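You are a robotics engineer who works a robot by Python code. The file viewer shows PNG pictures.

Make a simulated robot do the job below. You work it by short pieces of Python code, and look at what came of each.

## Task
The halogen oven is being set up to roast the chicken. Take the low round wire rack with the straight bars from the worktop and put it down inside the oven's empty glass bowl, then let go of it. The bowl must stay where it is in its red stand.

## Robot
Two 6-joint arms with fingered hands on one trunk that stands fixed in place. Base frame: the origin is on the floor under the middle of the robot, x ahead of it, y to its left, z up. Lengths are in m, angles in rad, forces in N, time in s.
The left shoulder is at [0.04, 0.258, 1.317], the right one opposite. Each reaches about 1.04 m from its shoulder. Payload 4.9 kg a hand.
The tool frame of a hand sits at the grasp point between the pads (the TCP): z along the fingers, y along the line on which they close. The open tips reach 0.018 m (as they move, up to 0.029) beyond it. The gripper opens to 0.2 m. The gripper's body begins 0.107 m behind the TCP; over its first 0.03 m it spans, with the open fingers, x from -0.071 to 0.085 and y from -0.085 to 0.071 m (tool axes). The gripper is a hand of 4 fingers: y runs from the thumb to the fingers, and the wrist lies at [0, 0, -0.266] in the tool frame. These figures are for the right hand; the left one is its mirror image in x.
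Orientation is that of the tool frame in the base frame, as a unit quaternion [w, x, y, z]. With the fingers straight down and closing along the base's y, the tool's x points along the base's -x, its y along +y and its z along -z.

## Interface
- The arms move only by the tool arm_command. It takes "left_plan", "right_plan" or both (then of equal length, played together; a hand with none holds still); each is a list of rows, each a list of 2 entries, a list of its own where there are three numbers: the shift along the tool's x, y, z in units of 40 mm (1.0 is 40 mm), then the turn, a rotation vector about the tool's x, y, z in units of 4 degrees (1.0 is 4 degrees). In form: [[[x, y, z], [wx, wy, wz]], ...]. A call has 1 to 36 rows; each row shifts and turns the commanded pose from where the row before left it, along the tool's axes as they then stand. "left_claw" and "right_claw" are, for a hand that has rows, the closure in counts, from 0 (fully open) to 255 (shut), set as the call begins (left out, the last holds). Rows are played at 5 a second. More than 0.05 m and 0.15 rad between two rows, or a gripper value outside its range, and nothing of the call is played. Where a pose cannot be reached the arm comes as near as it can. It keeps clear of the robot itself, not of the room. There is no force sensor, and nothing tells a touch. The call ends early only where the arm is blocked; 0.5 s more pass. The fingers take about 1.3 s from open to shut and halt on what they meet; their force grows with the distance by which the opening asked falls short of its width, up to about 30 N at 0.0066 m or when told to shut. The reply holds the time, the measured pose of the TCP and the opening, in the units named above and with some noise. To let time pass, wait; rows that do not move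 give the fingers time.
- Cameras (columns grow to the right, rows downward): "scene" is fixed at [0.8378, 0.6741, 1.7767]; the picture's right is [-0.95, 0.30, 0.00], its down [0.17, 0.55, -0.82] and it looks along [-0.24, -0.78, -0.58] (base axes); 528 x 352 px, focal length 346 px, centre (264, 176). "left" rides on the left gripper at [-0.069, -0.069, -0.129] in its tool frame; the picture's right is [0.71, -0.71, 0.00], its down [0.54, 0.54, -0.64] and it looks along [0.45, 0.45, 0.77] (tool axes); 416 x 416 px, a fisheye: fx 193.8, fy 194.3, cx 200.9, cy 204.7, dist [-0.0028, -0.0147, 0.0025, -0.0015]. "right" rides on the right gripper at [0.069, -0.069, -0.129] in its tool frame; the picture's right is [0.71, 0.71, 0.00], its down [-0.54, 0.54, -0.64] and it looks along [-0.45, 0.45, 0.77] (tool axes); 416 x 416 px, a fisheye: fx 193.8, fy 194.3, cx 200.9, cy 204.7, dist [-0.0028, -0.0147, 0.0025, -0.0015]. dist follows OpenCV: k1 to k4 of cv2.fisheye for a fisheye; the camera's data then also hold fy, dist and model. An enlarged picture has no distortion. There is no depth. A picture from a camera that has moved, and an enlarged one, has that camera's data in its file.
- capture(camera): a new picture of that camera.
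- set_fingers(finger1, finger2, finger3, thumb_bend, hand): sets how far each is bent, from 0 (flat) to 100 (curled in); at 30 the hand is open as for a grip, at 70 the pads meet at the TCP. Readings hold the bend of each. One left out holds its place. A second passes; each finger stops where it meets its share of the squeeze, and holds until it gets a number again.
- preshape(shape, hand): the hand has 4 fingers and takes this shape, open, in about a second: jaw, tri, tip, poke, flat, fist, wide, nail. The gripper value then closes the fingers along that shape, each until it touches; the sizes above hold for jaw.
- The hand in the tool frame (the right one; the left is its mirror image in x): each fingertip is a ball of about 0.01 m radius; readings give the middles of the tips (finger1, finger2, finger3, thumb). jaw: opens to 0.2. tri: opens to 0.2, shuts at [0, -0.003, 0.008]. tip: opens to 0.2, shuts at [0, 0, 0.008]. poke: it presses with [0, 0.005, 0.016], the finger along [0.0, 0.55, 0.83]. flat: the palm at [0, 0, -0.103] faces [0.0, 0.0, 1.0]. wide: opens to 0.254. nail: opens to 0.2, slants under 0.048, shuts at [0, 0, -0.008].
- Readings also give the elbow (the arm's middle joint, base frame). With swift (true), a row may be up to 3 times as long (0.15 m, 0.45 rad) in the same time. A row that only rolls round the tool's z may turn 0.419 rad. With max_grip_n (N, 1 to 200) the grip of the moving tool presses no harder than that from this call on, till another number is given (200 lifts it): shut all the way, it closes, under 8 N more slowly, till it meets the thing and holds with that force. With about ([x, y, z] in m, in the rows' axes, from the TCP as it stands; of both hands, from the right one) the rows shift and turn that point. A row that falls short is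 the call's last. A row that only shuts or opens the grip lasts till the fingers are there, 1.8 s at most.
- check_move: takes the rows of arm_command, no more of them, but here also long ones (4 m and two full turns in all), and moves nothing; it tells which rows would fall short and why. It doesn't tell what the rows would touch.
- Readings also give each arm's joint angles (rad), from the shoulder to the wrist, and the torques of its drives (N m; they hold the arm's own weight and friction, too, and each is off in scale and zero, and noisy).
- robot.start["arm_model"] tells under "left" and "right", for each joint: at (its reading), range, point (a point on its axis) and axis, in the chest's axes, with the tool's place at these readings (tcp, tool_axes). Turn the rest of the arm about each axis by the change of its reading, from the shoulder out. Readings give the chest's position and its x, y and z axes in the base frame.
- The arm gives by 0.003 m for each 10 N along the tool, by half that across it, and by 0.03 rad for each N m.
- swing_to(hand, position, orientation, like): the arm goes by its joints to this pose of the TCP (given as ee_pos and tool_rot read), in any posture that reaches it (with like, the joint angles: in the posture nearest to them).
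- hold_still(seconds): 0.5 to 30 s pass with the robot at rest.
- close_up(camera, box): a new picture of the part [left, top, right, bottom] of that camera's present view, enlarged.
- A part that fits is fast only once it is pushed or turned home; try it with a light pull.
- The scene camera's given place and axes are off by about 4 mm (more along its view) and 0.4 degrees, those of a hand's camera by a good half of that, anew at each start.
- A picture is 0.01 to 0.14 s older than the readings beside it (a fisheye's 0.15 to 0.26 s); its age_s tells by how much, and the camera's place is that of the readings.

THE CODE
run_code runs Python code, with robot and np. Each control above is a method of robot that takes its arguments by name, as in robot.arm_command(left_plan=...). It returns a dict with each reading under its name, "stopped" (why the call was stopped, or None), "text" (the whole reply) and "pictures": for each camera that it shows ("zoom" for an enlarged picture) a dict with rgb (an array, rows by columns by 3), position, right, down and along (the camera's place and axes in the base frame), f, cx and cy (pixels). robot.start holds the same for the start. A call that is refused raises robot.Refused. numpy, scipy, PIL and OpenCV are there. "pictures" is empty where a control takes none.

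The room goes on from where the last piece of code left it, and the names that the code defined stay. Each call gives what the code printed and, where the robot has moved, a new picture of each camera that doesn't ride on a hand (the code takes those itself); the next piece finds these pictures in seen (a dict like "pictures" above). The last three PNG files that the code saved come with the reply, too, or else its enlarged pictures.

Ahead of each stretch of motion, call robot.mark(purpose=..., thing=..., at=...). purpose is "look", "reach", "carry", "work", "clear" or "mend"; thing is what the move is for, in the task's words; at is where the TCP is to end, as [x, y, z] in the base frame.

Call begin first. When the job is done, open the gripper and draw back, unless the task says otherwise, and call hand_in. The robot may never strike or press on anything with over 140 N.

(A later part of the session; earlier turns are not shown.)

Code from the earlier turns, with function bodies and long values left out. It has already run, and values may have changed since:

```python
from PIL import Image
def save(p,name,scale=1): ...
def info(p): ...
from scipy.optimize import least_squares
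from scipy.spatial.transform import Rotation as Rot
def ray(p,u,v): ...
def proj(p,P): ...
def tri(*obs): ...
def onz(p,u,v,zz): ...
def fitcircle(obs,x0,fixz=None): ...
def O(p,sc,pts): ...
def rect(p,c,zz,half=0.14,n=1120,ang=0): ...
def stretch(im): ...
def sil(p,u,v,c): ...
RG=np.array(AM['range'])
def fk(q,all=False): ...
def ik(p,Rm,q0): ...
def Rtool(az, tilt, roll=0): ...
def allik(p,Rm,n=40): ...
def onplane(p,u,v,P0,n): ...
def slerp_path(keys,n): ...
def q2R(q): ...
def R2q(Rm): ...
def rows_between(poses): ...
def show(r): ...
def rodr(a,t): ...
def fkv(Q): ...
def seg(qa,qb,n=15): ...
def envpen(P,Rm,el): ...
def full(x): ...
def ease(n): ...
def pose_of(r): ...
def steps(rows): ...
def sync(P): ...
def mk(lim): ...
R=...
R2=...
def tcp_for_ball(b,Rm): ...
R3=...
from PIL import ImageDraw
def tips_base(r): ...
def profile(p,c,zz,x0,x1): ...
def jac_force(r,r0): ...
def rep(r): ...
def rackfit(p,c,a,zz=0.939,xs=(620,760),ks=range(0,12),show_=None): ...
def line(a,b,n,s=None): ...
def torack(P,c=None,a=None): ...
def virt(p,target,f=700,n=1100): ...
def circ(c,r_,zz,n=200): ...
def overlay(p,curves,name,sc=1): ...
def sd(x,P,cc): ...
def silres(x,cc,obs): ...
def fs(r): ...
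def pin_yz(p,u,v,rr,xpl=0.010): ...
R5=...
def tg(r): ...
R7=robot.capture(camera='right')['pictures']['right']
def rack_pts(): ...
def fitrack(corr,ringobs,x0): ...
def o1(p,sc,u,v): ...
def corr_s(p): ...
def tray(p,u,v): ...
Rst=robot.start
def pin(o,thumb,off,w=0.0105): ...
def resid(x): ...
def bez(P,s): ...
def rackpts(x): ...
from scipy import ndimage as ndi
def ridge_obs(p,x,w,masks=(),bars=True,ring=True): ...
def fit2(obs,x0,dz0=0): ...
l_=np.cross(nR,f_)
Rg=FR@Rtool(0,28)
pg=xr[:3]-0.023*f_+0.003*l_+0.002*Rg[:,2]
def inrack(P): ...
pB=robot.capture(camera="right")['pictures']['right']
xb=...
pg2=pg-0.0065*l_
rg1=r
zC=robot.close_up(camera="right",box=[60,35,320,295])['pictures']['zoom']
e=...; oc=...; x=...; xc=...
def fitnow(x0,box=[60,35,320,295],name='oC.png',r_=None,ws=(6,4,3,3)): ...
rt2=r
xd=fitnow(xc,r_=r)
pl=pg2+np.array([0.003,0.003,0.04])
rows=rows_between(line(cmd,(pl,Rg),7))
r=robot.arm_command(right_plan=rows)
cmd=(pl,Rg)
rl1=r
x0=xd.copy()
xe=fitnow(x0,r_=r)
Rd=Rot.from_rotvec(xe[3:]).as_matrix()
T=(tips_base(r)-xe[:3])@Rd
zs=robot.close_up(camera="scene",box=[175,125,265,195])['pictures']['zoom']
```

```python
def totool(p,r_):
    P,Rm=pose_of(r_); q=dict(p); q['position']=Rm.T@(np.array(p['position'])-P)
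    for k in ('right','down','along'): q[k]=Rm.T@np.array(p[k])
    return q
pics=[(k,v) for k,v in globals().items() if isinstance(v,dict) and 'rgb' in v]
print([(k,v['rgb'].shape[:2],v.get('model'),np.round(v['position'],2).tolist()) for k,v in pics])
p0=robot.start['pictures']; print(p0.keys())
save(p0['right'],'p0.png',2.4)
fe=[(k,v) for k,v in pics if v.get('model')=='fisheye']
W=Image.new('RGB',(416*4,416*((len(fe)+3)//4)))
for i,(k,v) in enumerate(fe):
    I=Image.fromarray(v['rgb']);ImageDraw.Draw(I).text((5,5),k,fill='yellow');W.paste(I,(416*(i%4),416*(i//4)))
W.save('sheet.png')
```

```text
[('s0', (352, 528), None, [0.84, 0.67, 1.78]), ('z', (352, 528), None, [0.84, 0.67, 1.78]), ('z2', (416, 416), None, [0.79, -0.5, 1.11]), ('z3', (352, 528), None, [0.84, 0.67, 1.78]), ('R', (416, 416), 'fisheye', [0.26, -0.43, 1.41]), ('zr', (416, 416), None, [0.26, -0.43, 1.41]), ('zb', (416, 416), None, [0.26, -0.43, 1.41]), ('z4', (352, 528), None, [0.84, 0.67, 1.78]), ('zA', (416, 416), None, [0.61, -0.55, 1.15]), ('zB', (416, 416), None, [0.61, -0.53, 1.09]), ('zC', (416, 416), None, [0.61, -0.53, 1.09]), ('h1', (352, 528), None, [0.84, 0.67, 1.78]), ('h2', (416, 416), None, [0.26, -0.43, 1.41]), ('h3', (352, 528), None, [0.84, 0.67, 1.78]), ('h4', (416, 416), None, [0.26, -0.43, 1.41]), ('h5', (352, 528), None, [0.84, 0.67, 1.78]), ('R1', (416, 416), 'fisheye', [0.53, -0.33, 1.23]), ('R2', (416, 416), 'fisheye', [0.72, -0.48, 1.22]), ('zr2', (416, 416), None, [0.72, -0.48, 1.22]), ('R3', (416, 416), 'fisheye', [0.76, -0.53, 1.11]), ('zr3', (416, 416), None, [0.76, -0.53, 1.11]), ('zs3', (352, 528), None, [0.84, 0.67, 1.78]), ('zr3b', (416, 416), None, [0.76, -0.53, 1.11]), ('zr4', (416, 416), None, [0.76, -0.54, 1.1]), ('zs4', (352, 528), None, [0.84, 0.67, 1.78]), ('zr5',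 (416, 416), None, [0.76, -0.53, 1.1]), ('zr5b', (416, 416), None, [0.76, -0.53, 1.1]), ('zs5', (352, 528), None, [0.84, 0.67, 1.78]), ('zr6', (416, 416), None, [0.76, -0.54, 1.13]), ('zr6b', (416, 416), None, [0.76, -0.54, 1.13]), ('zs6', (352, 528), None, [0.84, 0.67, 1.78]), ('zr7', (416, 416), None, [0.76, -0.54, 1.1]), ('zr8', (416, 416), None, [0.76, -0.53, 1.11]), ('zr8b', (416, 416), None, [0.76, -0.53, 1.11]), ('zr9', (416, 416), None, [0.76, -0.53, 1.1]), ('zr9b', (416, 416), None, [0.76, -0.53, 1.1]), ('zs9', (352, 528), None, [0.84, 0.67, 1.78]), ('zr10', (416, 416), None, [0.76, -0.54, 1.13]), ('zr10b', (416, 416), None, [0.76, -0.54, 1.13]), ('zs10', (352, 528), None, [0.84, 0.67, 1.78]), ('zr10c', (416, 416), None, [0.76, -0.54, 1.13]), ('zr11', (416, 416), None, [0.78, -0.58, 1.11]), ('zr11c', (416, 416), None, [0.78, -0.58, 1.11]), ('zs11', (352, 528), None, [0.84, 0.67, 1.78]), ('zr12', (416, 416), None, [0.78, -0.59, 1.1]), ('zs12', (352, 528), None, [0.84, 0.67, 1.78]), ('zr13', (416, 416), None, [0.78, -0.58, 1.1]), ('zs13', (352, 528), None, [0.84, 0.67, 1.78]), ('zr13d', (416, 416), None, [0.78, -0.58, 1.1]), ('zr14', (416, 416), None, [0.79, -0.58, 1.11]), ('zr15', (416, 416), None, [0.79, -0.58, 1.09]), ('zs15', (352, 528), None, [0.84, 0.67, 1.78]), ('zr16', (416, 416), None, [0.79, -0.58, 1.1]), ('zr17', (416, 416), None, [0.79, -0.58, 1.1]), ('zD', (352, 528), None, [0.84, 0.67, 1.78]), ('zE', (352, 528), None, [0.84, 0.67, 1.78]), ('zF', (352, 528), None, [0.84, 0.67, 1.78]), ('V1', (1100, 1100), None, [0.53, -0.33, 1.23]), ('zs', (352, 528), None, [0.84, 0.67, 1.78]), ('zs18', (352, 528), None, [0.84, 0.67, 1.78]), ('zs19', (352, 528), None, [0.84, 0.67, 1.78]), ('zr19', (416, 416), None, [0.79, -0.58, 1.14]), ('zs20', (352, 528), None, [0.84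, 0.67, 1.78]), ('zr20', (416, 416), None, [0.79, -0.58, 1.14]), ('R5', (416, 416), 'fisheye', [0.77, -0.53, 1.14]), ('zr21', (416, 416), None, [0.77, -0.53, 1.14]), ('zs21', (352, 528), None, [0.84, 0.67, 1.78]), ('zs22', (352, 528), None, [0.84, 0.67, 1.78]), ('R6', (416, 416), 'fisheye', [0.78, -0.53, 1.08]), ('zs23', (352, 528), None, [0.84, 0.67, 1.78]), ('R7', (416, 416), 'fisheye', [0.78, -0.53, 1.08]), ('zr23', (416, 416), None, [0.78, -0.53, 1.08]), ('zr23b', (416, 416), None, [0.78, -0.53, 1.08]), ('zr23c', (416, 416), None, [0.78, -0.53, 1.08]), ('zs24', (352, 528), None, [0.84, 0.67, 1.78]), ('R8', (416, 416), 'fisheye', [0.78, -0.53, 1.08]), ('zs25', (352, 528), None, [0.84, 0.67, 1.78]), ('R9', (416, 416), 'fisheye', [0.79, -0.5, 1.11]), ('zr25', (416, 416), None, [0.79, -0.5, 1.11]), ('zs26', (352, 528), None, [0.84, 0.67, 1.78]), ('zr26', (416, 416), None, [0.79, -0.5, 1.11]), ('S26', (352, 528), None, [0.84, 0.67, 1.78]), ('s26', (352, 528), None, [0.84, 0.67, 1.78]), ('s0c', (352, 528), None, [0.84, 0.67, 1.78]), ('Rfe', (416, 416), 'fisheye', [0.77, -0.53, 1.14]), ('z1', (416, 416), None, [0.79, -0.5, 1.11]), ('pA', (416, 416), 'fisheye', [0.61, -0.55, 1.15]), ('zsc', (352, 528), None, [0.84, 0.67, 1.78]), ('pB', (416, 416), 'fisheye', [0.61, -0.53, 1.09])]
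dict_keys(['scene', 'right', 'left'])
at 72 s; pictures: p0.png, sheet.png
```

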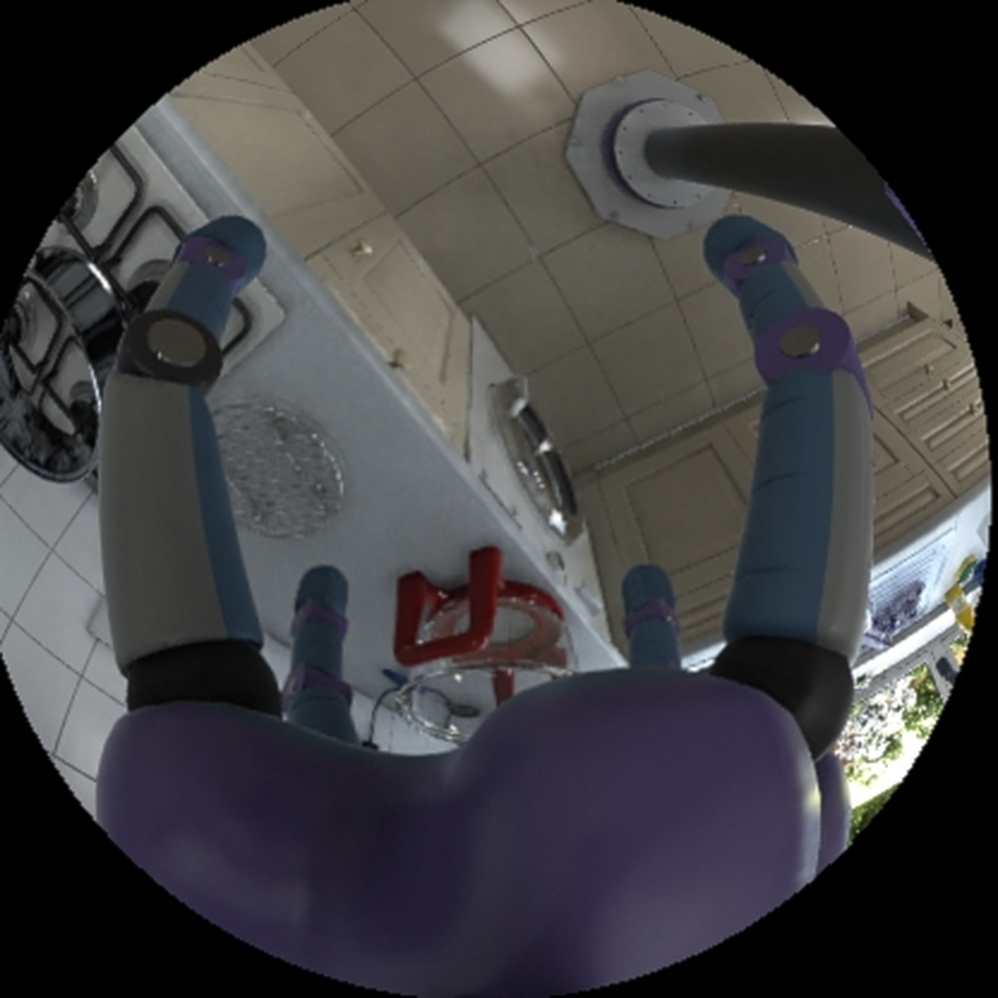

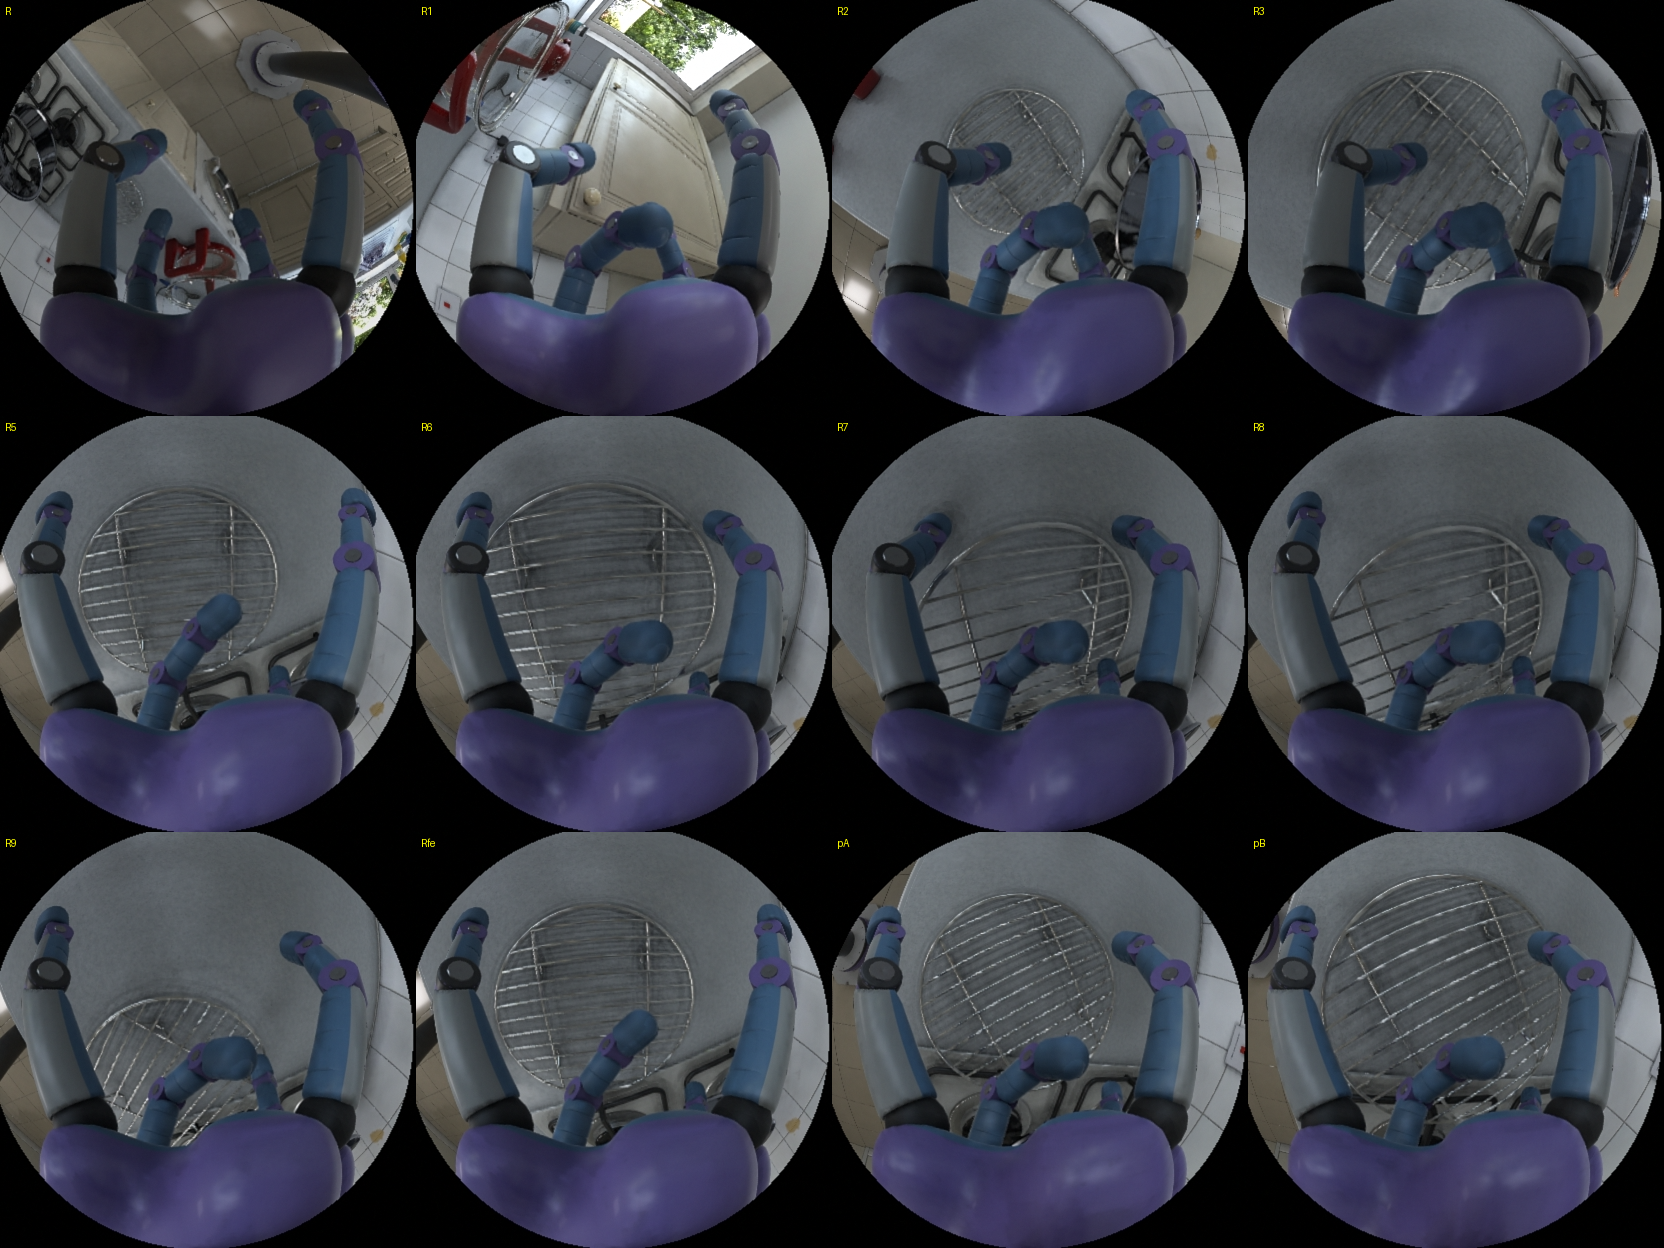

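```python
W=Image.new('RGB',(1500,1000))
for i,(v,box) in enumerate([(R,(70,110,195,235)),(R2,(70,110,195,235)),(R3,(70,110,195,235)),(R5,(290,60,415,185)),(R5,(130,165,255,290)),(R7,(30,70,155,195))]):
    W.paste(Image.fromarray(v['rgb']).crop(box).resize((500,500),Image.LANCZOS),(500*(i%3),500*(i//3)))
W.save('sheet.png')
```

```text
at 72 s; pictures: sheet.png
```

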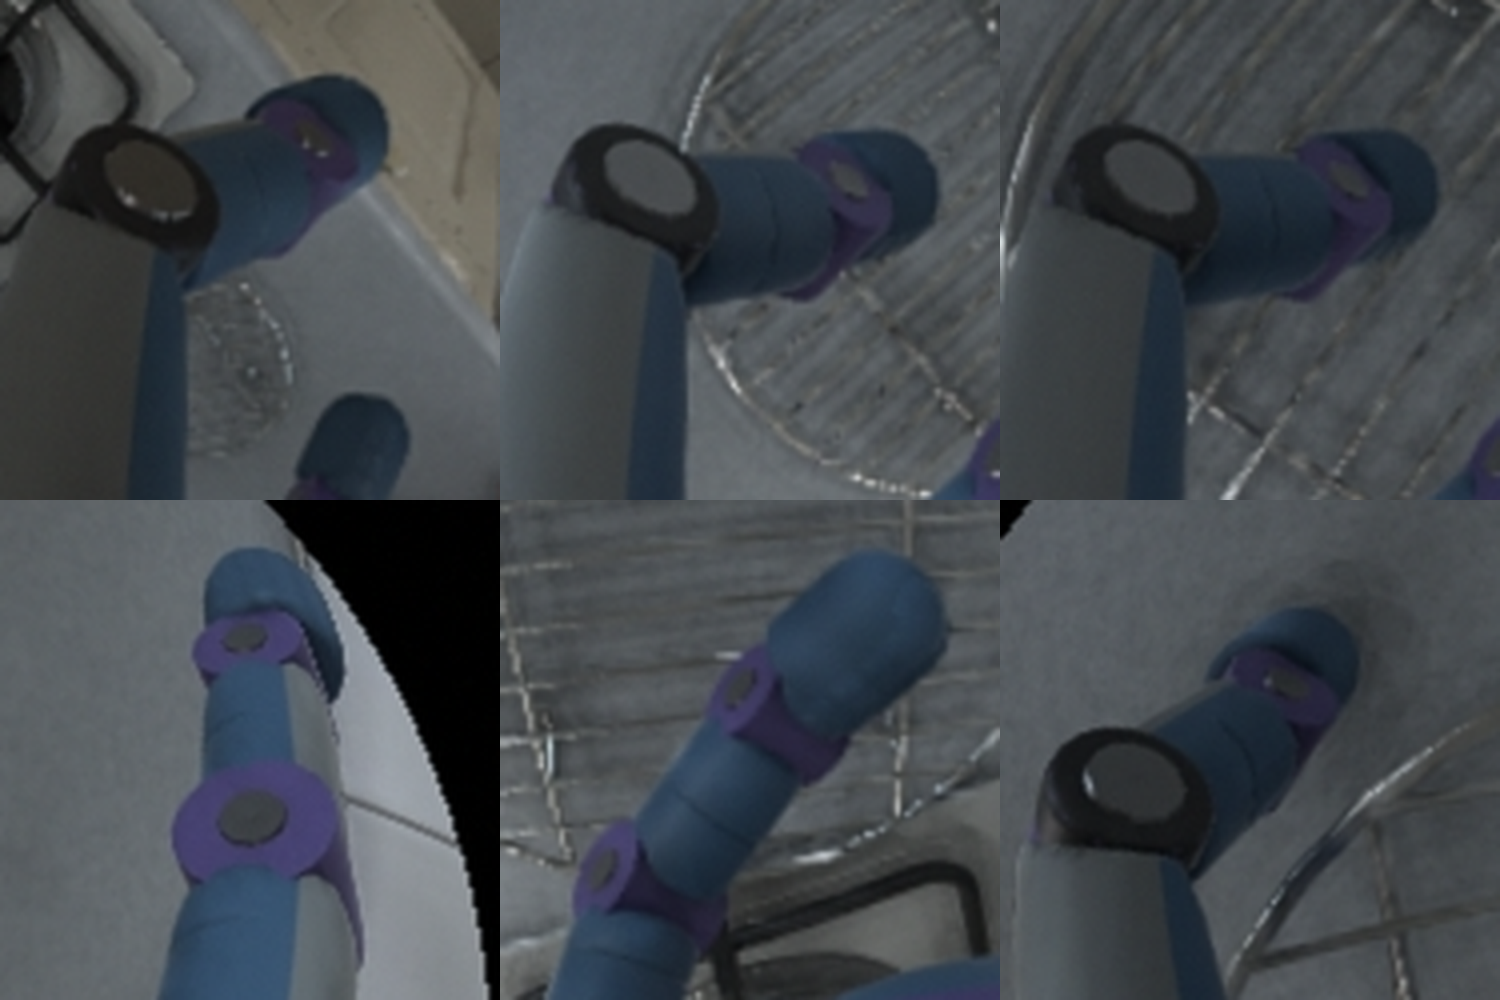

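```python
CT=totool(pB,rg1); CT=totool(robot.start['pictures']['right'],Rst)
print(CT['position'],CT['along'])
def px4(box,x_,y_): return (box[0]+(x_%500)/4-.5,box[1]+(y_%500)/4-.5)
def p24(x_,y_): return (x_/2.4-.5,y_/2.4-.5)
# finger: (radial unit, cap side), PIP px, DIP px, tip (r,z)
F1=(np.array([1.,0,0]),np.array([0,-1.,0]));TH=(np.array([0,-1.,0]),np.array([1.,0,0]));F3=(np.array([-1.,0,0]),np.array([0,-1.,0]))
data=[('f1_0',F1,px4((290,60),252,817),px4((290,60),244,637),(0.1462,-0.0133)),
('f1_30',F1,p24(799,341),p24(752,257),(0.1092,0.0082)),
('f1_36',F1,p24(809,341),p24(738,267),(0.0948,0.0087)),
('f3_100',F3,p24(376,615),p24(467,541),(-0.0259,-0.0572)),
('f3_88',F3,px4((130,165),602,868),px4((130,165),741,688),(-0.0248,-0.0276)),
('th_30',TH,p24(177,343),p24(217,257),(0.1096,0.0078)),
('th_12',TH,p24(105,331),p24(136,231),(0.1433,-0.0108)),
('th_R',TH,px4((70,110),150,179),px4((70,110),312,138),None),
('th_R2',TH,px4((70,110),650,177),px4((70,110),848,181),None),
('th_R7',TH,px4((30,70),1135,781),px4((30,70),1286,684),None)]
def fchain(par,a):
    rb,zb,L1,L2,L3=par[:5];c=np.cumsum(a)
    P=[np.array([rb,zb])]
    for L_,t in zip((L1,L2,L3),c): P.append(P[-1]+L_*np.array([np.sin(t),np.cos(t)]))
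    return np.array(P)
def res(x):
    par=x[:7];dc=x[7:10];out=list(dc/0.002*0.5)
    C=dict(CT);C['position']=CT['position']+dc
    for i,(nm,(e,s_),pp,dd,tip) in enumerate(data):
        a=x[10+3*i:13+3*i];P=fchain(par,a)
        W_=[e*P[k,0]+np.array([0,0,P[k,1]])+s_*par[4+k] for k in (1,2)]
        out+=list((proj(C,np.array(W_))-np.array([pp,dd])).ravel())
        out+=list((P[3]-tip)/0.0004) if tip else [(P[3,1]-0.008)/0.001,0]
    out+=[(par[5]-0.0135)/0.003,(par[6]-0.012)/0.003]
    return np.array(out)
x0=np.r_[0.055,-0.117,0.07,0.042,0.0246,0.0135,0.012,0,0,0,np.tile([0.4,-0.3,-0.2],len(data))]
s=least_squares(res,x0);FP=s.x[:7];print(FP.round(4),s.x[7:10].round(4),np.abs(s.fun).max())
for i,d_ in enumerate(data):
    a=s.x[10+3*i:13+3*i];print(d_[0],np.degrees(a).round(1),np.degrees(a.sum()).round(1),fchain(FP,a)[1:].round(4).tolist())
```

```text
[ 0.0695 -0.071  -0.1284] [-0.4563  0.4555  0.7644]
[ 0.0559 -0.1118  0.0674  0.0404  0.026   0.0122  0.0115] [-0.001   0.0011  0.0023] 0.8644191420155737
f1_0 [42.6 -0.3  0.1] 42.5 [[0.1016, -0.0622], [0.1288, -0.0323], [0.1464, -0.0131]]
f1_30 [ 34.  -15.6 -11.9] 6.4 [[0.0936, -0.0559], [0.1063, -0.0175], [0.1092, 0.0083]]
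f1_36 [ 35.5 -27.  -22. ] -13.5 [[0.095, -0.0569], [0.101, -0.0169], [0.0949, 0.0084]]
f3_100 [-17.4 -65.7 -41. ] -124.1 [[0.0358, -0.0475], [-0.0044, -0.0426], [-0.0259, -0.0572]]
f3_88 [-17.5 -40.9 -34.3] -92.7 [[0.0356, -0.0475], [0.0012, -0.0264], [-0.0248, -0.0276]]
th_30 [ 33.7 -13.4 -15.1] 5.2 [[0.0933, -0.0557], [0.1073, -0.0178], [0.1096, 0.0081]]
th_12 [ 46.4 -13.1   5.3] 38.6 [[0.1047, -0.0653], [0.1268, -0.0315], [0.1431, -0.0111]]
th_R [ 18.1 -40.1 -23.4] -45.4 [[0.0769, -0.0477], [0.0617, -0.0103], [0.0432, 0.008]]
th_R2 [ 18.1 -54.2  63.6] 27.5 [[0.0769, -0.0477], [0.0531, -0.0151], [0.0652, 0.008]]
th_R7 [ 38.  -38.4   0.5] -0.0 [[0.0974, -0.0586], [0.097, -0.0182], [0.097, 0.0078]]
at 72 s; pictures: none, as the robot has not moved
```

```python
FP[:5]=[0.0559,-0.1118,0.0674,0.0404,0.026]
def fshape(r_,z_=None):
    if z_ is None: z_=0.008 if r_<=0.11 else np.interp(r_,[0.11,0.124,0.13,0.137],[0.008,0.0005,-0.004,-0.008])
    s=least_squares(lambda a:fchain(FP,[a[0],a[1],0.8*a[1]])[3]-[r_,z_],[0.3,-0.5],bounds=([-1,-2],[1,0]))
    return fchain(FP,[s.x[0],s.x[1],0.8*s.x[1]]),np.degrees([s.x[0],s.x[1],s.x[0]+1.8*s.x[1]])
for r_ in (0.01,0.015,0.02,0.03,0.04,0.05,0.06,0.07,0.08,0.09,0.1,0.11,0.12,0.13):
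    P,a=fshape(r_);print(r_,a.round(0),P[1:3].round(4).tolist())
DIRS=np.array([[1,0,0],[0,1,0],[-1,0,0],[0,-1,0.]])
_fc={}
def handpts(r_):
    k=round(r_,4)
    if k not in _fc:
        P,_=fshape(r_);pts=[];rad=[]
        for i,rr_ in zip(range(3),(0.0125,0.0115,0.011)):
            for t in np.linspace(0,1,9): pts.append(P[i]*(1-t)+P[i+1]*t);rad.append(rr_)
        pts=np.array(pts);_fc[k]=(np.array([np.outer(pts[:,0],d)+np.outer(pts[:,1],[0,0,1]) for d in DIRS]),np.array(rad))
    return _fc[k]
th_=np.linspace(0,2*np.pi,36,endpoint=False)
PALM=np.vstack([np.c_[rr_*np.cos(th_),rr_*np.sin(th_),np.full(36,zz)] for rr_,zz in [(0.06,-0.103),(0.069,-0.11),(0.069,-0.125),(0.069,-0.14),(0.061,-0.154),(0.043,-0.176),(0.04,-0.2)]])
PROF=np.array([(0,0.929),(0.085,0.929),(0.10,0.9315),(0.110,0.936),(0.119,0.943),(0.1255,0.95),(0.131,0.96),(0.1344,0.97),(0.136,0.98),(0.137,0.99),(0.1376,1.0),(0.1415,1.04),(0.147,1.085),(0.152,1.093),(0.17,1.093),(0.3,1.093)])
def sdist(P):
    Q=np.c_[np.hypot(P[:,0],P[:,1]),P[:,2]];A=PROF[:-1];D=PROF[1:]-A
    t=np.clip(((Q[:,None]-A)*D).sum(2)/(D*D).sum(1),0,1);V=Q[:,None]-(A+t[...,None]*D);d=np.linalg.norm(V,axis=2);i=d.argmin(1);j=np.arange(len(Q))
    return d[j,i]*np.sign(D[i,0]*V[j,i,1]-D[i,1]*V[j,i,0])
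tr=np.linspace(0,2*np.pi,72,endpoint=False)
RING=np.c_[0.1166*np.cos(tr),0.1166*np.sin(tr),0*tr];FEET=np.array([[a*0.058,b*0.057,-0.0275] for a in(1,-1) for b in (1,-1)])
def Ra(al): return Rot.from_euler('y',al,degrees=True).as_matrix()   # near edge up
UC=np.arange(-0.04,0.0601,0.002);AL=np.arange(0,70.1,1.0);ZC=np.zeros((len(UC),len(AL)))
for j,al in enumerate(AL):
    B=np.vstack([RING,FEET])@Ra(al).T
    for i,uc in enumerate(UC):
        rr_=np.hypot(B[:,0]+uc,B[:,1])+0.001
        ZC[i,j]=(np.interp(rr_,PROF[:,0],PROF[:,1])+0.0015-B[:,2]).max()
for al in (0,5,10,15,20,25,30,35,40,50,60):
    print(al,ZC[::5,al].round(3))
print(UC[::5].round(3))
```

```text
0.01 [ -6. -23. -48.] [[0.0489, -0.0448], [0.0292, -0.0095]]
0.015 [ -2. -27. -50.] [[0.0539, -0.0444], [0.0348, -0.0089]]
0.02 [  2. -29. -51.] [[0.0585, -0.0445], [0.0401, -0.0085]]
0.03 [  9. -33. -51.] [[0.0667, -0.0453], [0.0502, -0.0084]]
0.04 [ 15. -36. -49.] [[0.0738, -0.0468], [0.0597, -0.009]]
0.05 [ 21. -37. -46.] [[0.08, -0.0489], [0.0687, -0.0101]]
0.06 [ 26. -37. -41.] [[0.0852, -0.0511], [0.0772, -0.0115]]
0.07 [ 30. -36. -35.] [[0.0895, -0.0534], [0.085, -0.0132]]
0.08 [ 33. -34. -28.] [[0.0927, -0.0554], [0.0922, -0.015]]
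0.09 [ 35. -30. -19.] [[0.0949, -0.0568], [0.0985, -0.0166]]
0.1 [ 36. -25.  -8.] [[0.0956, -0.0573], [0.1037, -0.0177]]
0.11 [ 34. -15.   7.] [[0.0937, -0.056], [0.1069, -0.0178]]
0.12 [ 40. -16.  11.] [[0.0989, -0.0599], [0.1151, -0.0229]]
0.13 [ 46. -17.  15.] [[0.104, -0.0646], [0.1233, -0.0291]]
0 [1.094 1.087 1.001 0.959 0.958 0.959 1.002 1.087 1.094 1.094 1.094]
5 [1.086 1.077 0.984 0.963 0.963 0.965 1.004 1.097 1.105 1.105 1.105]
10 [1.077 1.057 0.968 0.968 0.968 0.972 1.001 1.097 1.115 1.115 1.115]
15 [1.066 1.029 0.972 0.972 0.972 0.98  0.999 1.089 1.125 1.125 1.125]
20 [1.054 0.992 0.976 0.976 0.978 0.986 1.001 1.072 1.132 1.134 1.134]
25 [1.035 0.98  0.98  0.982 0.985 0.992 1.003 1.038 1.133 1.144 1.144]
30 [0.989 0.989 0.989 0.99  0.992 0.997 1.006 1.023 1.104 1.153 1.153]
35 [0.997 0.997 0.997 0.998 0.999 1.003 1.009 1.02  1.054 1.149 1.161]
40 [1.005 1.005 1.005 1.005 1.006 1.008 1.013 1.021 1.035 1.104 1.167]
50 [1.02  1.02  1.02  1.02  1.02  1.02  1.022 1.025 1.031 1.042 1.098]
60 [1.031 1.031 1.031 1.031 1.031 1.031 1.031 1.032 1.034 1.038 1.046]
[-0.04 -0.03 -0.02 -0.01  0.    0.01  0.02  0.03  0.04  0.05  0.06]
at 72 s; pictures: none, as the robot has not moved
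```

```python
DSH=0.909
def handw(r_,tau,s_,z_,roll=45):
    Rm=Rtool(0,tau,roll);p=np.array([-s_,0,z_]);H,rad=handpts(r_)
    return H@Rm.T+p,rad,PALM@Rm.T+p,p-0.266*Rm[:,2]
def wallclr(r_,tau,s_,z_):
    H,rad,Pm,w=handw(r_,tau,s_,z_)
    return (sdist(H[[0,1]].reshape(-1,3))-np.tile(rad,2)).min(),sdist(Pm).min(),np.hypot(w[0]+DSH,w[2]-1.317)
ca=np.cos(np.radians(AL))[None,:,None];sa=np.sin(np.radians(AL))[None,:,None]
def field(Hf,rad):
    dx=Hf[None,None,:,0]-UC[:,None,None];dz=Hf[None,None,:,2]-ZC[:,:,None]
    xx=dx*ca-dz*sa;h=dx*sa+dz*ca;rho=np.hypot(xx,Hf[None,None,:,1])
    d=np.where(rho<0.1166,np.abs(h),np.hypot(rho-0.1166,h))-rad-0.0015
    return d.min(2),h,rho
def support(r_,tau,s_,z_):
    H,rad,_,_=handw(r_,tau,s_,z_)
    d,h,rho=field(H[1],rad);dt,ht,rt=field(H[0],rad)
    # free = no contact, lower finger tip not above the disc
    free=(d>0)&~((h[:,:,-1]>0)&(rho[:,:,-1]<0.1166))
    return free,dt,h[:,:,-1],rho[:,:,-1]
def settle(free,i,j):
    # nearest free cell, then go downhill
    if not free[i,j]:
        I,J=np.nonzero(free);k=np.argmin((I-i)**2+(J-j)**2+1e3*(J<j-1));i,j=I[k],J[k]
    lev=ZC[i,j]+0.0012;lab,_=ndi.label(free&(ZC<=lev),np.ones((3,3)));m=lab==lab[i,j]
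    return np.unravel_index(np.argmin(np.where(m,ZC,9)),ZC.shape)
def tau_min(s_,z_,lim=0.770):
    for t in np.arange(0,70,0.5):
        w=np.array([-s_,0,z_])-0.266*Rtool(0,t)[:,2]
        if np.hypot(w[0]+DSH,w[2]-1.317)<=lim: return t
for r_ in (0.015,0.03,0.05,0.07,0.09,0.11):
    print('r',r_)
    for z_ in (1.10,1.08,1.06,1.04,1.02,1.0):
        best=None
        for s_ in np.arange(0.10,-0.02,-0.004):
            t=tau_min(s_,z_);a,b,c_=wallclr(r_,t,s_,z_)
            if min(a,b)>0.003: best=(s_,t,a,b);break
        if best:
            free,dt,ht,rho=support(r_,best[1],best[0],z_)
            # rack resting on the fingers for several far-edge places
            out=[]
            for uc in (-0.01,0.0,0.01,0.02):
                i=np.argmin(abs(UC-uc));bl=np.nonzero(~free[i])[0]
                js=[j for j in range(1,len(AL)) if free[i,j] and not free[i,j-1]]
                out.append((int(AL[js[0]]),round(0.1166-rho[i,js[0]],3)) if js else None)
            print('  z',z_,np.round(best,3),out)
```

```text
r 0.015
  z 1.1 [0.1   9.    0.015 0.099] [(9, np.float64(-0.001)), (4, np.float64(-0.002)), None, None]
  z 1.08 [0.1   9.    0.004 0.079] [(11, np.float64(-0.001)), (4, np.float64(-0.0)), None, None]
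  z 1.06 [ 0.08  13.     0.005  0.054] [(39, np.float64(0.026)), (37, np.float64(0.017)), (34, np.float64(0.007)), (12, np.float64(-0.0))]
  z 1.04 [ 0.072 15.     0.004  0.031] [(37, np.float64(0.042)), (34, np.float64(0.032)), (30, np.float64(0.022)), (24, np.float64(0.014))]
  z 1.02 [ 0.064 17.     0.003  0.008] [(35, np.float64(0.058)), (31, np.float64(0.046)), (27, np.float64(0.036)), (20, np.float64(0.027))]
  z 1.0 [ 0.02  28.     0.019  0.004] [(42, np.float64(0.106)), (39, np.float64(0.103)), (34, np.float64(0.092)), (28, np.float64(0.082))]
r 0.03
  z 1.1 [0.1   9.    0.003 0.099] [(3, np.float64(-0.002)), None, None, None]
  z 1.08 [ 0.084 12.5    0.004  0.075] [(16, np.float64(-0.001)), (7, np.float64(-0.0)), (1, np.float64(-0.0)), None]
  z 1.06 [ 0.064 16.5    0.004  0.049] [(40, np.float64(0.032)), (37, np.float64(0.022)), (34, np.float64(0.013)), (29, np.float64(0.005))]
  z 1.04 [ 0.06  17.5    0.005  0.028] [(36, np.float64(0.043)), (33, np.float64(0.032)), (29, np.float64(0.023)), (23, np.float64(0.015))]
  z 1.02 [ 0.056 18.5    0.004  0.009] [(33, np.float64(0.054)), (29, np.float64(0.042)), (25, np.float64(0.032)), (17, np.float64(0.023))]
  z 1.0 [ 0.02  28.     0.019  0.004] [(42, np.float64(0.095)), (37, np.float64(0.09)), (32, np.float64(0.08)), (24, np.float64(0.069))]
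r 0.05
  z 1.1 [ 0.076 14.     0.006  0.092] [(7, np.float64(-0.001)), (2, np.float64(-0.001)), None, None]
  z 1.08 [ 0.064 16.5    0.004  0.069] [(23, np.float64(-0.0)), (11, np.float64(-0.001)), (4, np.float64(-0.001)), None]
  z 1.06 [ 0.048 20.5    0.004  0.044] [(39, np.float64(0.033)), (36, np.float64(0.023)), (33, np.float64(0.015)), (28, np.float64(0.007))]
  z 1.04 [ 0.044 21.5    0.004  0.024] [(36, np.float64(0.044)), (32, np.float64(0.033)), (28, np.float64(0.024)), (21, np.float64(0.016))]
  z 1.02 [ 0.04  22.5    0.005  0.007] [(33, np.float64(0.053)), (29, np.float64(0.043)), (24, np.float64(0.033)), (15, np.float64(0.023))]
  z 1.0 [ 0.02  28.     0.018  0.004] [(41, np.float64(0.08)), (35, np.float64(0.073)), (28, np.float64(0.062)), (16, np.float64(0.048))]
r 0.07
  z 1.1 [ 0.06  17.5    0.003  0.087] [(6, np.float64(-0.001)), (1, np.float64(-0.001)), None, None]
  z 1.08 [ 0.048 20.5    0.004  0.064] [(40, np.float64(0.01)), (11, np.float64(-0.001)), (3, np.float64(-0.001)), None]
  z 1.06 [ 0.032 24.     0.006  0.041] [(39, np.float64(0.033)), (35, np.float64(0.023)), (32, np.float64(0.015)), (26, np.float64(0.007))]
  z 1.04 [ 0.032 24.     0.003  0.023] [(35, np.float64(0.038)), (31, np.float64(0.028)), (26, np.float64(0.019)), (18, np.float64(0.011))]
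  z 1.02 [ 0.028 25.5    0.004  0.011] [(35, np.float64(0.05)), (28, np.float64(0.037)), (22, np.float64(0.027)), (10, np.float64(0.017))]
  z 1.0 [ 0.02  28.     0.008  0.004] [(41, np.float64(0.065)), (32, np.float64(0.054)), (19, np.float64(0.038)), (3, np.float64(0.024))]
r 0.09
  z 1.1 [ 0.04  22.     0.005  0.082] [(7, np.float64(-0.0)), (1, np.float64(-0.0)), None, None]
  z 1.08 [ 0.036 23.     0.003  0.062] [(15, np.float64(-0.0)), (5, np.float64(-0.001)), None, None]
  z 1.06 [ 0.024 26.     0.006  0.04 ] [(38, np.float64(0.024)), (33, np.float64(0.014)), (29, np.float64(0.006)), (1, np.float64(-0.0))]
  z 1.04 [ 0.024 26.     0.003  0.024] [(34, np.float64(0.028)), (29, np.float64(0.018)), (23, np.float64(0.009)), (14, np.float64(0.001))]
  z 1.02 [ 0.02  27.5    0.004  0.014] [(39, np.float64(0.044)), (26, np.float64(0.026)), (19, np.float64(0.016)), (2, np.float64(0.005))]
  z 1.0 [ 0.016 29.     0.004  0.005] [(43, np.float64(0.052)), (32, np.float64(0.041)), (16, np.float64(0.022)), None]
r 0.11
  z 1.1 [ 0.032 24.     0.003  0.08 ] [None, None, None, None]
  z 1.08 [ 0.028 25.     0.004  0.06 ] [(2, np.float64(-0.001)), None, None, None]
  z 1.06 [ 0.024 26.     0.005  0.04 ] [(8, np.float64(-0.0)), (27, np.float64(-0.006)), None, None]
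  z 1.04 [ 0.024 26.     0.003  0.024] [(32, np.float64(0.011)), (23, np.float64(-0.002)), (14, np.float64(-0.012)), None]
  z 1.02 [ 0.02  27.5    0.005  0.014] [(40, np.float64(0.029)), (24, np.float64(0.008)), (13, np.float64(-0.005)), None]
  z 1.0 [ 0.012 30.     0.004  0.006] [(43, np.float64(0.038)), (37, np.float64(0.033)), (19, np.float64(0.011)), None]
at 72 s; pictures: none, as the robot has not moved
```

```python
x0=np.r_[0.6509,-0.594,0.952,-0.1367,0.0085,0.0388]
xe=fitnow(x0,ws=(4,3,3,3))
zs=robot.close_up(camera="scene",box=[175,125,265,195])['pictures']['zoom']; zsc=corr_s(zs)
x=xe.copy()
for w in (4,3,3):
    o=ridge_obs(zsc,x,w);xx,e=fit2(o,x);x=xx[:6]
print('scene',len(o),x.round(4),Rot.from_rotvec(x[3:]).as_matrix()[:,2].round(3))
r=rl1
q=np.array(r['right_joint angles']);print(q, RG.round(2).tolist())
for nm,pp,Rm in [('pre',[0.51,-0.587,1.04],Rtool(2,50,45)),('grasp',[0.552,-0.587,0.955],Rtool(2,50,45)),('arc30',[0.58,-0.587,1.02],Rtool(2,55,45)),('arc70',[0.69,-0.587,1.12],Rtool(2,55,45)),('up',[0.72,-0.5,1.33],Rtool(2,55,45)),('mid',[0.76,-0.28,1.35],Rtool(5,55,45)),('over',[0.92,-0.155,1.34],Rtool(7,55,45)),('down',[0.92,-0.155,1.14],Rtool(7,50,45)),('lay',[0.88,-0.16,1.075],Rtool(7,23,45)),('end',[0.923,-0.155,1.015],Rtool(7,28,45))]:
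    q,e=ik(np.array(pp),Rm,q);T,pts,axs=fk(q,True);print(nm,q.round(2),round(e,4),pts[3].round(2),pts[5].round(2))
```

```text
137 [ 0.6509 -0.5936  0.9518 -0.1463  0.0016  0.0374] 0.0001 [-0.001  0.146  0.989]
scene 163 [ 0.6517 -0.5962  0.9466 -0.1455  0.003   0.0327] [0.001 0.145 0.989]
[ 0.4    0.948  0.     1.419  1.623 -1.813  1.574] [[-1.15, 2.97], [-0.4, 2.57], [0.0, 0.0], [0.03, 2.51], [-2.86, 2.86], [-2.86, 2.86], [-3.0, 3.0]]
pre [-0.22  1.57  0.    1.84  1.44 -0.87  3.  ] 0.1306 [ 0.07 -0.63  1.31] [ 0.46 -0.56  1.23]
grasp [-0.5   1.55  0.    1.76  1.08 -0.35  3.  ] 0.0662 [ 0.07 -0.63  1.29] [ 0.41 -0.59  1.1 ]
arc30 [-0.37  1.56  0.    1.77  1.14 -0.42  3.  ] 0.0747 [ 0.07 -0.63  1.3 ] [ 0.44 -0.58  1.16]
arc70 [-0.24  1.74  0.    1.73  1.51 -0.42  2.82] 0.0 [ 0.09 -0.63  1.37] [ 0.47 -0.59  1.27]
up [-0.16  2.33  0.    1.73  2.21 -0.41  2.69] 0.0 [ 0.11 -0.53  1.56] [ 0.5  -0.51  1.48]
mid [-0.17  2.57  0.    1.96  1.92  0.01  3.  ] 0.0957 [ 0.12 -0.46  1.62] [ 0.48 -0.4   1.46]
over [-0.38  2.57  0.    1.83  1.65  0.4   3.  ] 0.26 [ 0.19 -0.46  1.6 ] [ 0.53 -0.42  1.39]
down [-0.64  2.57  0.    1.8   1.71  0.48  2.86] 0.2615 [ 0.25 -0.46  1.55] [ 0.54 -0.43  1.27]
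lay [-0.65  2.57  0.    1.88  1.71  0.26  3.  ] 0.2853 [ 0.25 -0.46  1.55] [ 0.52 -0.41  1.25]
end [-0.78  2.57  0.    1.78  1.62  0.39  3.  ] 0.3083 [ 0.28 -0.46  1.52] [ 0.54 -0.43  1.21]
at 72 s; pictures: oC.png
```

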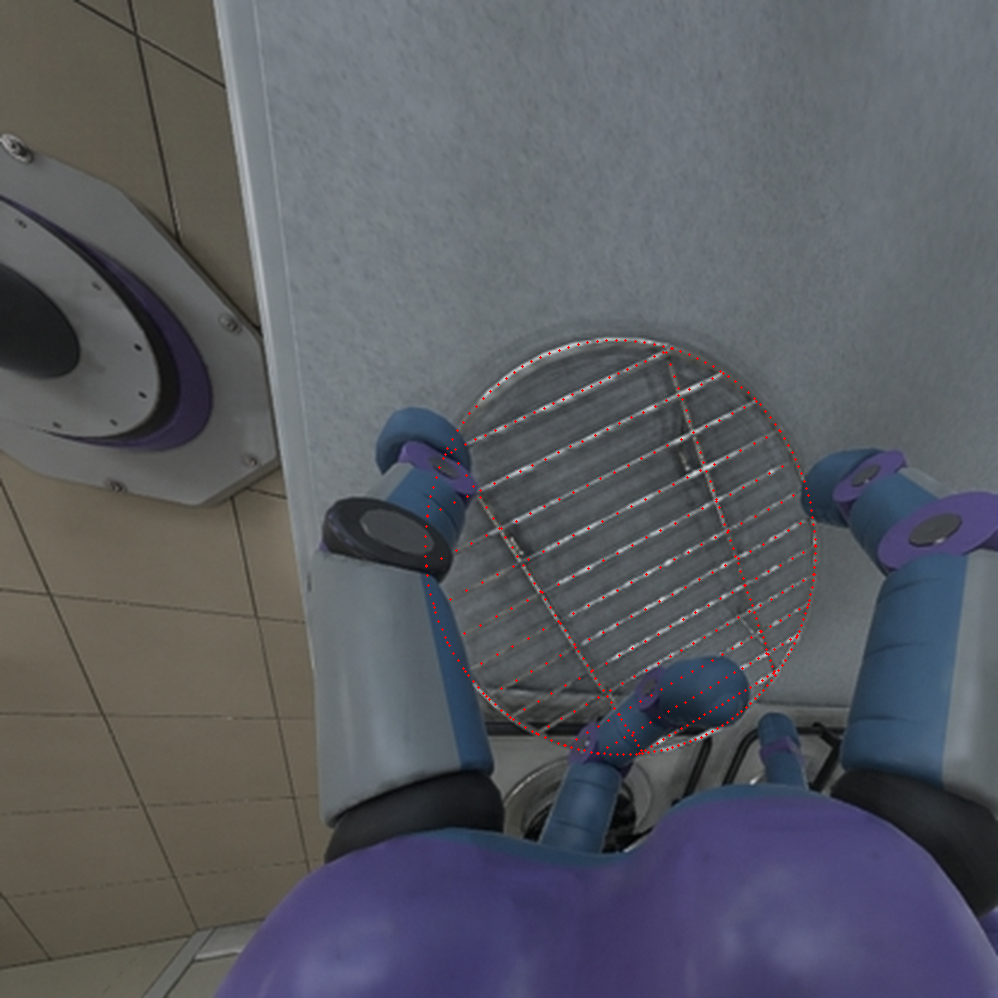

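```python
def track(keys,q0,n=12,verbose=True):
    q=np.array(q0);allq=[];bad=0
    for (n0,a),(n1,b) in zip(keys[:-1],keys[1:]):
        mx=0
        for pp,Rm in line(a,b,n,np.linspace(0,1,n+1))[1:]:
            q2,e=ik(pp,Rm,q);mx=max(mx,np.abs(q2-q).max());q=q2;allq.append(q);bad=max(bad,e)
        T,pts,axs=fk(q,True)
        if verbose: print(n1,q.round(2),'err',round(bad,4),'maxstep',round(mx,2),'elbow',pts[3].round(2),'wrist',pts[5].round(2))
        bad=0
    return np.array(allq)
for roll in (45,-45):
    print('roll',roll)
    keys=[('now',cmd)]+[(nm,(np.array(pp),Rtool(az,t,roll))) for nm,pp,az,t in [('pre',[0.52,-0.587,1.04],2,50),('grasp',[0.552,-0.587,0.955],2,50),('arc30',[0.58,-0.587,1.02],2,50),('arc70',[0.69,-0.587,1.12],2,50),('up',[0.72,-0.5,1.33],2,50),('mid',[0.76,-0.28,1.35],5,50),('over',[0.92,-0.155,1.34],7,50),('down',[0.92,-0.155,1.14],7,50),('lay',[0.88,-0.16,1.075],7,23),('end',[0.923,-0.155,1.015],7,28)]]
    track(keys,r['right_joint angles'])
```

```text
roll 45
pre [-0.22  1.57  0.    1.83  1.42 -0.84  3.  ] err 0.1223 maxstep 0.36 elbow [ 0.07 -0.63  1.31] wrist [ 0.45 -0.56  1.22]
grasp [-0.5   1.55  0.    1.76  1.08 -0.35  3.  ] err 0.1186 maxstep 0.05 elbow [ 0.07 -0.63  1.29] wrist [ 0.41 -0.59  1.1 ]
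arc30 [-0.3   1.57  0.    1.78  1.35 -0.6   2.91] err 0.0679 maxstep 0.03 elbow [ 0.07 -0.63  1.31] wrist [ 0.45 -0.58  1.19]
arc70 [-0.33  1.91  0.    1.7   1.76 -0.4   2.71] err 0.0605 maxstep 0.21 elbow [ 0.11 -0.61  1.42] wrist [ 0.49 -0.59  1.29]
up [-0.2   2.4   0.    1.66  2.46 -0.51  2.55] err 0.0 maxstep 0.08 elbow [ 0.13 -0.51  1.58] wrist [ 0.52 -0.51  1.5 ]
mid [-0.16  2.57  0.    1.93  2.86 -0.13  2.14] err 0.1053 maxstep 0.09 elbow [ 0.12 -0.46  1.62] wrist [ 0.49 -0.4   1.47]
over [-0.37  2.57  0.    1.85  1.67  0.36  3.  ] err 0.2689 maxstep 1.04 elbow [ 0.18 -0.46  1.6 ] wrist [ 0.53 -0.42  1.4 ]
down [-0.64  2.57  0.    1.8   1.71  0.48  2.86] err 0.2668 maxstep 0.04 elbow [ 0.25 -0.46  1.55] wrist [ 0.54 -0.43  1.27]
lay [-0.65  2.57  0.    1.88  1.71  0.26  3.  ] err 0.2853 maxstep 0.06 elbow [ 0.25 -0.46  1.55] wrist [ 0.52 -0.41  1.25]
end [-0.78  2.57  0.    1.78  1.62  0.39  3.  ] err 0.3083 maxstep 0.01 elbow [ 0.28 -0.46  1.52] wrist [ 0.54 -0.43  1.21]
roll -45
pre [-0.22  1.57  0.    1.84  1.4  -0.85  1.46] err 0.1223 maxstep 0.36 elbow [ 0.07 -0.63  1.31] wrist [ 0.45 -0.56  1.22]
grasp [-0.53  1.57  0.    1.78  0.89 -0.34  1.64] err 0.1186 maxstep 0.05 elbow [ 0.07 -0.63  1.3 ] wrist [ 0.41 -0.58  1.1 ]
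arc30 [-0.3   1.57  0.    1.78  1.35 -0.6   1.34] err 0.0679 maxstep 0.06 elbow [ 0.07 -0.63  1.31] wrist [ 0.45 -0.58  1.19]
arc70 [-0.33  1.91  0.    1.7   1.76 -0.4   1.14] err 0.0605 maxstep 0.21 elbow [ 0.11 -0.61  1.42] wrist [ 0.49 -0.59  1.29]
up [-0.2   2.4   0.    1.66  2.46 -0.51  0.98] err 0.0 maxstep 0.08 elbow [ 0.13 -0.51  1.58] wrist [ 0.52 -0.51  1.5 ]
mid [-0.16  2.57  0.    1.93  2.86 -0.13  0.57] err 0.1053 maxstep 0.09 elbow [ 0.12 -0.46  1.62] wrist [ 0.49 -0.4   1.47]
over [-0.37  2.57  0.    1.79  1.31  0.36  1.82] err 0.2676 maxstep 1.89 elbow [ 0.18 -0.46  1.6 ] wrist [ 0.54 -0.43  1.41]
down [-0.64  2.57  0.    1.8   1.71  0.48  1.29] err 0.2658 maxstep 0.05 elbow [ 0.25 -0.46  1.55] wrist [ 0.54 -0.43  1.27]
lay [-0.65  2.57  0.    1.77  0.89  0.33  2.28] err 0.2812 maxstep 0.1 elbow [ 0.26 -0.46  1.55] wrist [ 0.55 -0.43  1.27]
end [-0.78  2.57  0.    1.71  1.27  0.4   1.82] err 0.3069 maxstep 0.05 elbow [ 0.28 -0.46  1.52] wrist [ 0.55 -0.45  1.22]
at 72 s; pictures: none, as the robot has not moved
```

```python
for roll in (45,-45):
    print('roll',roll)
    keys=[('now',cmd)]+[(nm,(np.array(pp),Rtool(az,t,roll))) for nm,pp,az,t in [('a',[0.61,-0.56,1.05],-10,33),('pre',[0.55,-0.54,1.03],-29,48),('low',[0.535,-0.533,0.95],-29,50),('grasp',[0.563,-0.549,0.95],-29,50),('arc30',[0.59,-0.564,1.02],-29,50),('arc70',[0.69,-0.62,1.12],-29,50),('up',[0.72,-0.5,1.33],-20,50),('mid',[0.76,-0.28,1.35],-5,50),('over',[0.92,-0.155,1.34],7,50),('down',[0.92,-0.155,1.14],7,50),('lay',[0.88,-0.16,1.075],7,23),('end',[0.923,-0.155,1.015],7,28)]]
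    track(keys,r['right_joint angles'])
```

```text
roll 45
a [-0.38  1.97  0.    1.76  1.87 -0.71  3.  ] err 0.0292 maxstep 0.61 elbow [ 0.12 -0.6   1.44] wrist [ 0.49 -0.56  1.28]
pre [-0.33  1.73  0.    1.72  1.72 -0.68  3.  ] err 0.16 maxstep 0.02 elbow [ 0.09 -0.63  1.36] wrist [ 0.47 -0.6   1.23]
low [-0.23  1.22  0.    1.73  1.2  -0.77  3.  ] err 0.1614 maxstep 0.06 elbow [ 0.04 -0.61  1.19] wrist [ 0.43 -0.58  1.1 ]
grasp [-0.14  1.13  0.    1.7   1.12 -0.85  3.  ] err 0.1574 maxstep 0.01 elbow [ 0.05 -0.59  1.15] wrist [ 0.45 -0.58  1.1 ]
arc30 [-0.05  1.27  0.    1.7   1.31 -0.94  3.  ] err 0.1404 maxstep 0.02 elbow [ 0.07 -0.61  1.2 ] wrist [ 0.47 -0.6   1.19]
arc70 [ 0.48  0.91  0.    1.54  1.07 -1.42  3.  ] err 0.1327 maxstep 0.05 elbow [ 0.17 -0.55  1.13] wrist [ 0.54 -0.59  1.29]
up [ 0.98  0.53  0.    1.58  0.95 -2.    3.  ] err 0.0915 maxstep 0.05 elbow [ 0.32 -0.45  1.17] wrist [ 0.57 -0.46  1.48]
mid [ 0.97 -0.06  0.    1.76  0.56 -2.16  3.  ] err 0.091 maxstep 0.06 elbow [ 0.37 -0.23  1.13] wrist [ 0.56 -0.24  1.48]
over [ 1.33 -0.13  0.    0.99  0.52 -1.75  2.88] err 0.0504 maxstep 0.08 elbow [ 0.41 -0.21  1.26] wrist [ 0.72 -0.18  1.51]
down [ 0.96 -0.14  0.    1.15  0.38 -1.48  2.73] err 0.0 maxstep 0.04 elbow [ 0.36 -0.21  1.13] wrist [ 0.72 -0.18  1.31]
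lay [ 1.19 -0.12  0.    0.75  0.55 -1.86  2.92] err 0.0 maxstep 0.05 elbow [ 0.4  -0.21  1.21] wrist [ 0.78 -0.17  1.32]
end [ 1.26 -0.12  0.    0.43  0.38 -1.42  2.75] err 0.0 maxstep 0.05 elbow [ 0.4  -0.21  1.23] wrist [ 0.8  -0.17  1.25]
roll -45
a [ 0.08  1.3   0.    1.87  1.48 -1.43  1.69] err 0.0 maxstep 0.05 elbow [ 0.08 -0.62  1.22] wrist [ 0.47 -0.53  1.27]
pre [-0.31  1.57  0.    2.19  0.9  -1.34  2.64] err 0.0219 maxstep 0.17 elbow [ 0.07 -0.63  1.31] wrist [ 0.4  -0.43  1.2 ]
low [-0.55  1.57  0.    2.18  0.56 -1.2   2.82] err 0.0209 maxstep 0.03 elbow [ 0.07 -0.63  1.3 ] wrist [ 0.36 -0.43  1.12]
grasp [-0.64  1.82  0.    2.1   0.54 -1.04  3.  ] err 0.0044 maxstep 0.08 elbow [ 0.12 -0.62  1.37] wrist [ 0.38 -0.45  1.12]
arc30 [-0.33  1.57  0.    2.09  0.81 -1.17  2.56] err 0.0024 maxstep 0.09 elbow [ 0.07 -0.63  1.31] wrist [ 0.41 -0.46  1.19]
arc70 [-0.49  2.21  0.    1.76  1.1  -0.65  2.56] err 0.0 maxstep 0.16 elbow [ 0.17 -0.56  1.5 ] wrist [ 0.51 -0.52  1.29]
up [-0.22  2.57  0.    1.75  1.92 -0.56  1.93] err 0.0097 maxstep 0.09 elbow [ 0.14 -0.46  1.62] wrist [ 0.52 -0.44  1.5 ]
mid [-0.14  2.57  0.    1.97  1.94 -0.12  1.58] err 0.1247 maxstep 0.07 elbow [ 0.12 -0.46  1.62] wrist [ 0.48 -0.39  1.47]
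over [-0.37  2.57  0.    1.79  1.31  0.36  1.82] err 0.2676 maxstep 1.93 elbow [ 0.18 -0.46  1.6 ] wrist [ 0.54 -0.43  1.41]
down [-0.64  2.57  0.    1.8   1.71  0.48  1.29] err 0.2658 maxstep 0.05 elbow [ 0.25 -0.46  1.55] wrist [ 0.54 -0.43  1.27]
lay [-0.65  2.57  0.    1.77  0.89  0.33  2.28] err 0.2812 maxstep 0.1 elbow [ 0.26 -0.46  1.55] wrist [ 0.55 -0.43  1.27]
end [-0.78  2.57  0.    1.71  1.27  0.4   1.82] err 0.3069 maxstep 0.05 elbow [ 0.28 -0.46  1.52] wrist [ 0.55 -0.45  1.22]
at 72 s; pictures: none, as the robot has not moved
```

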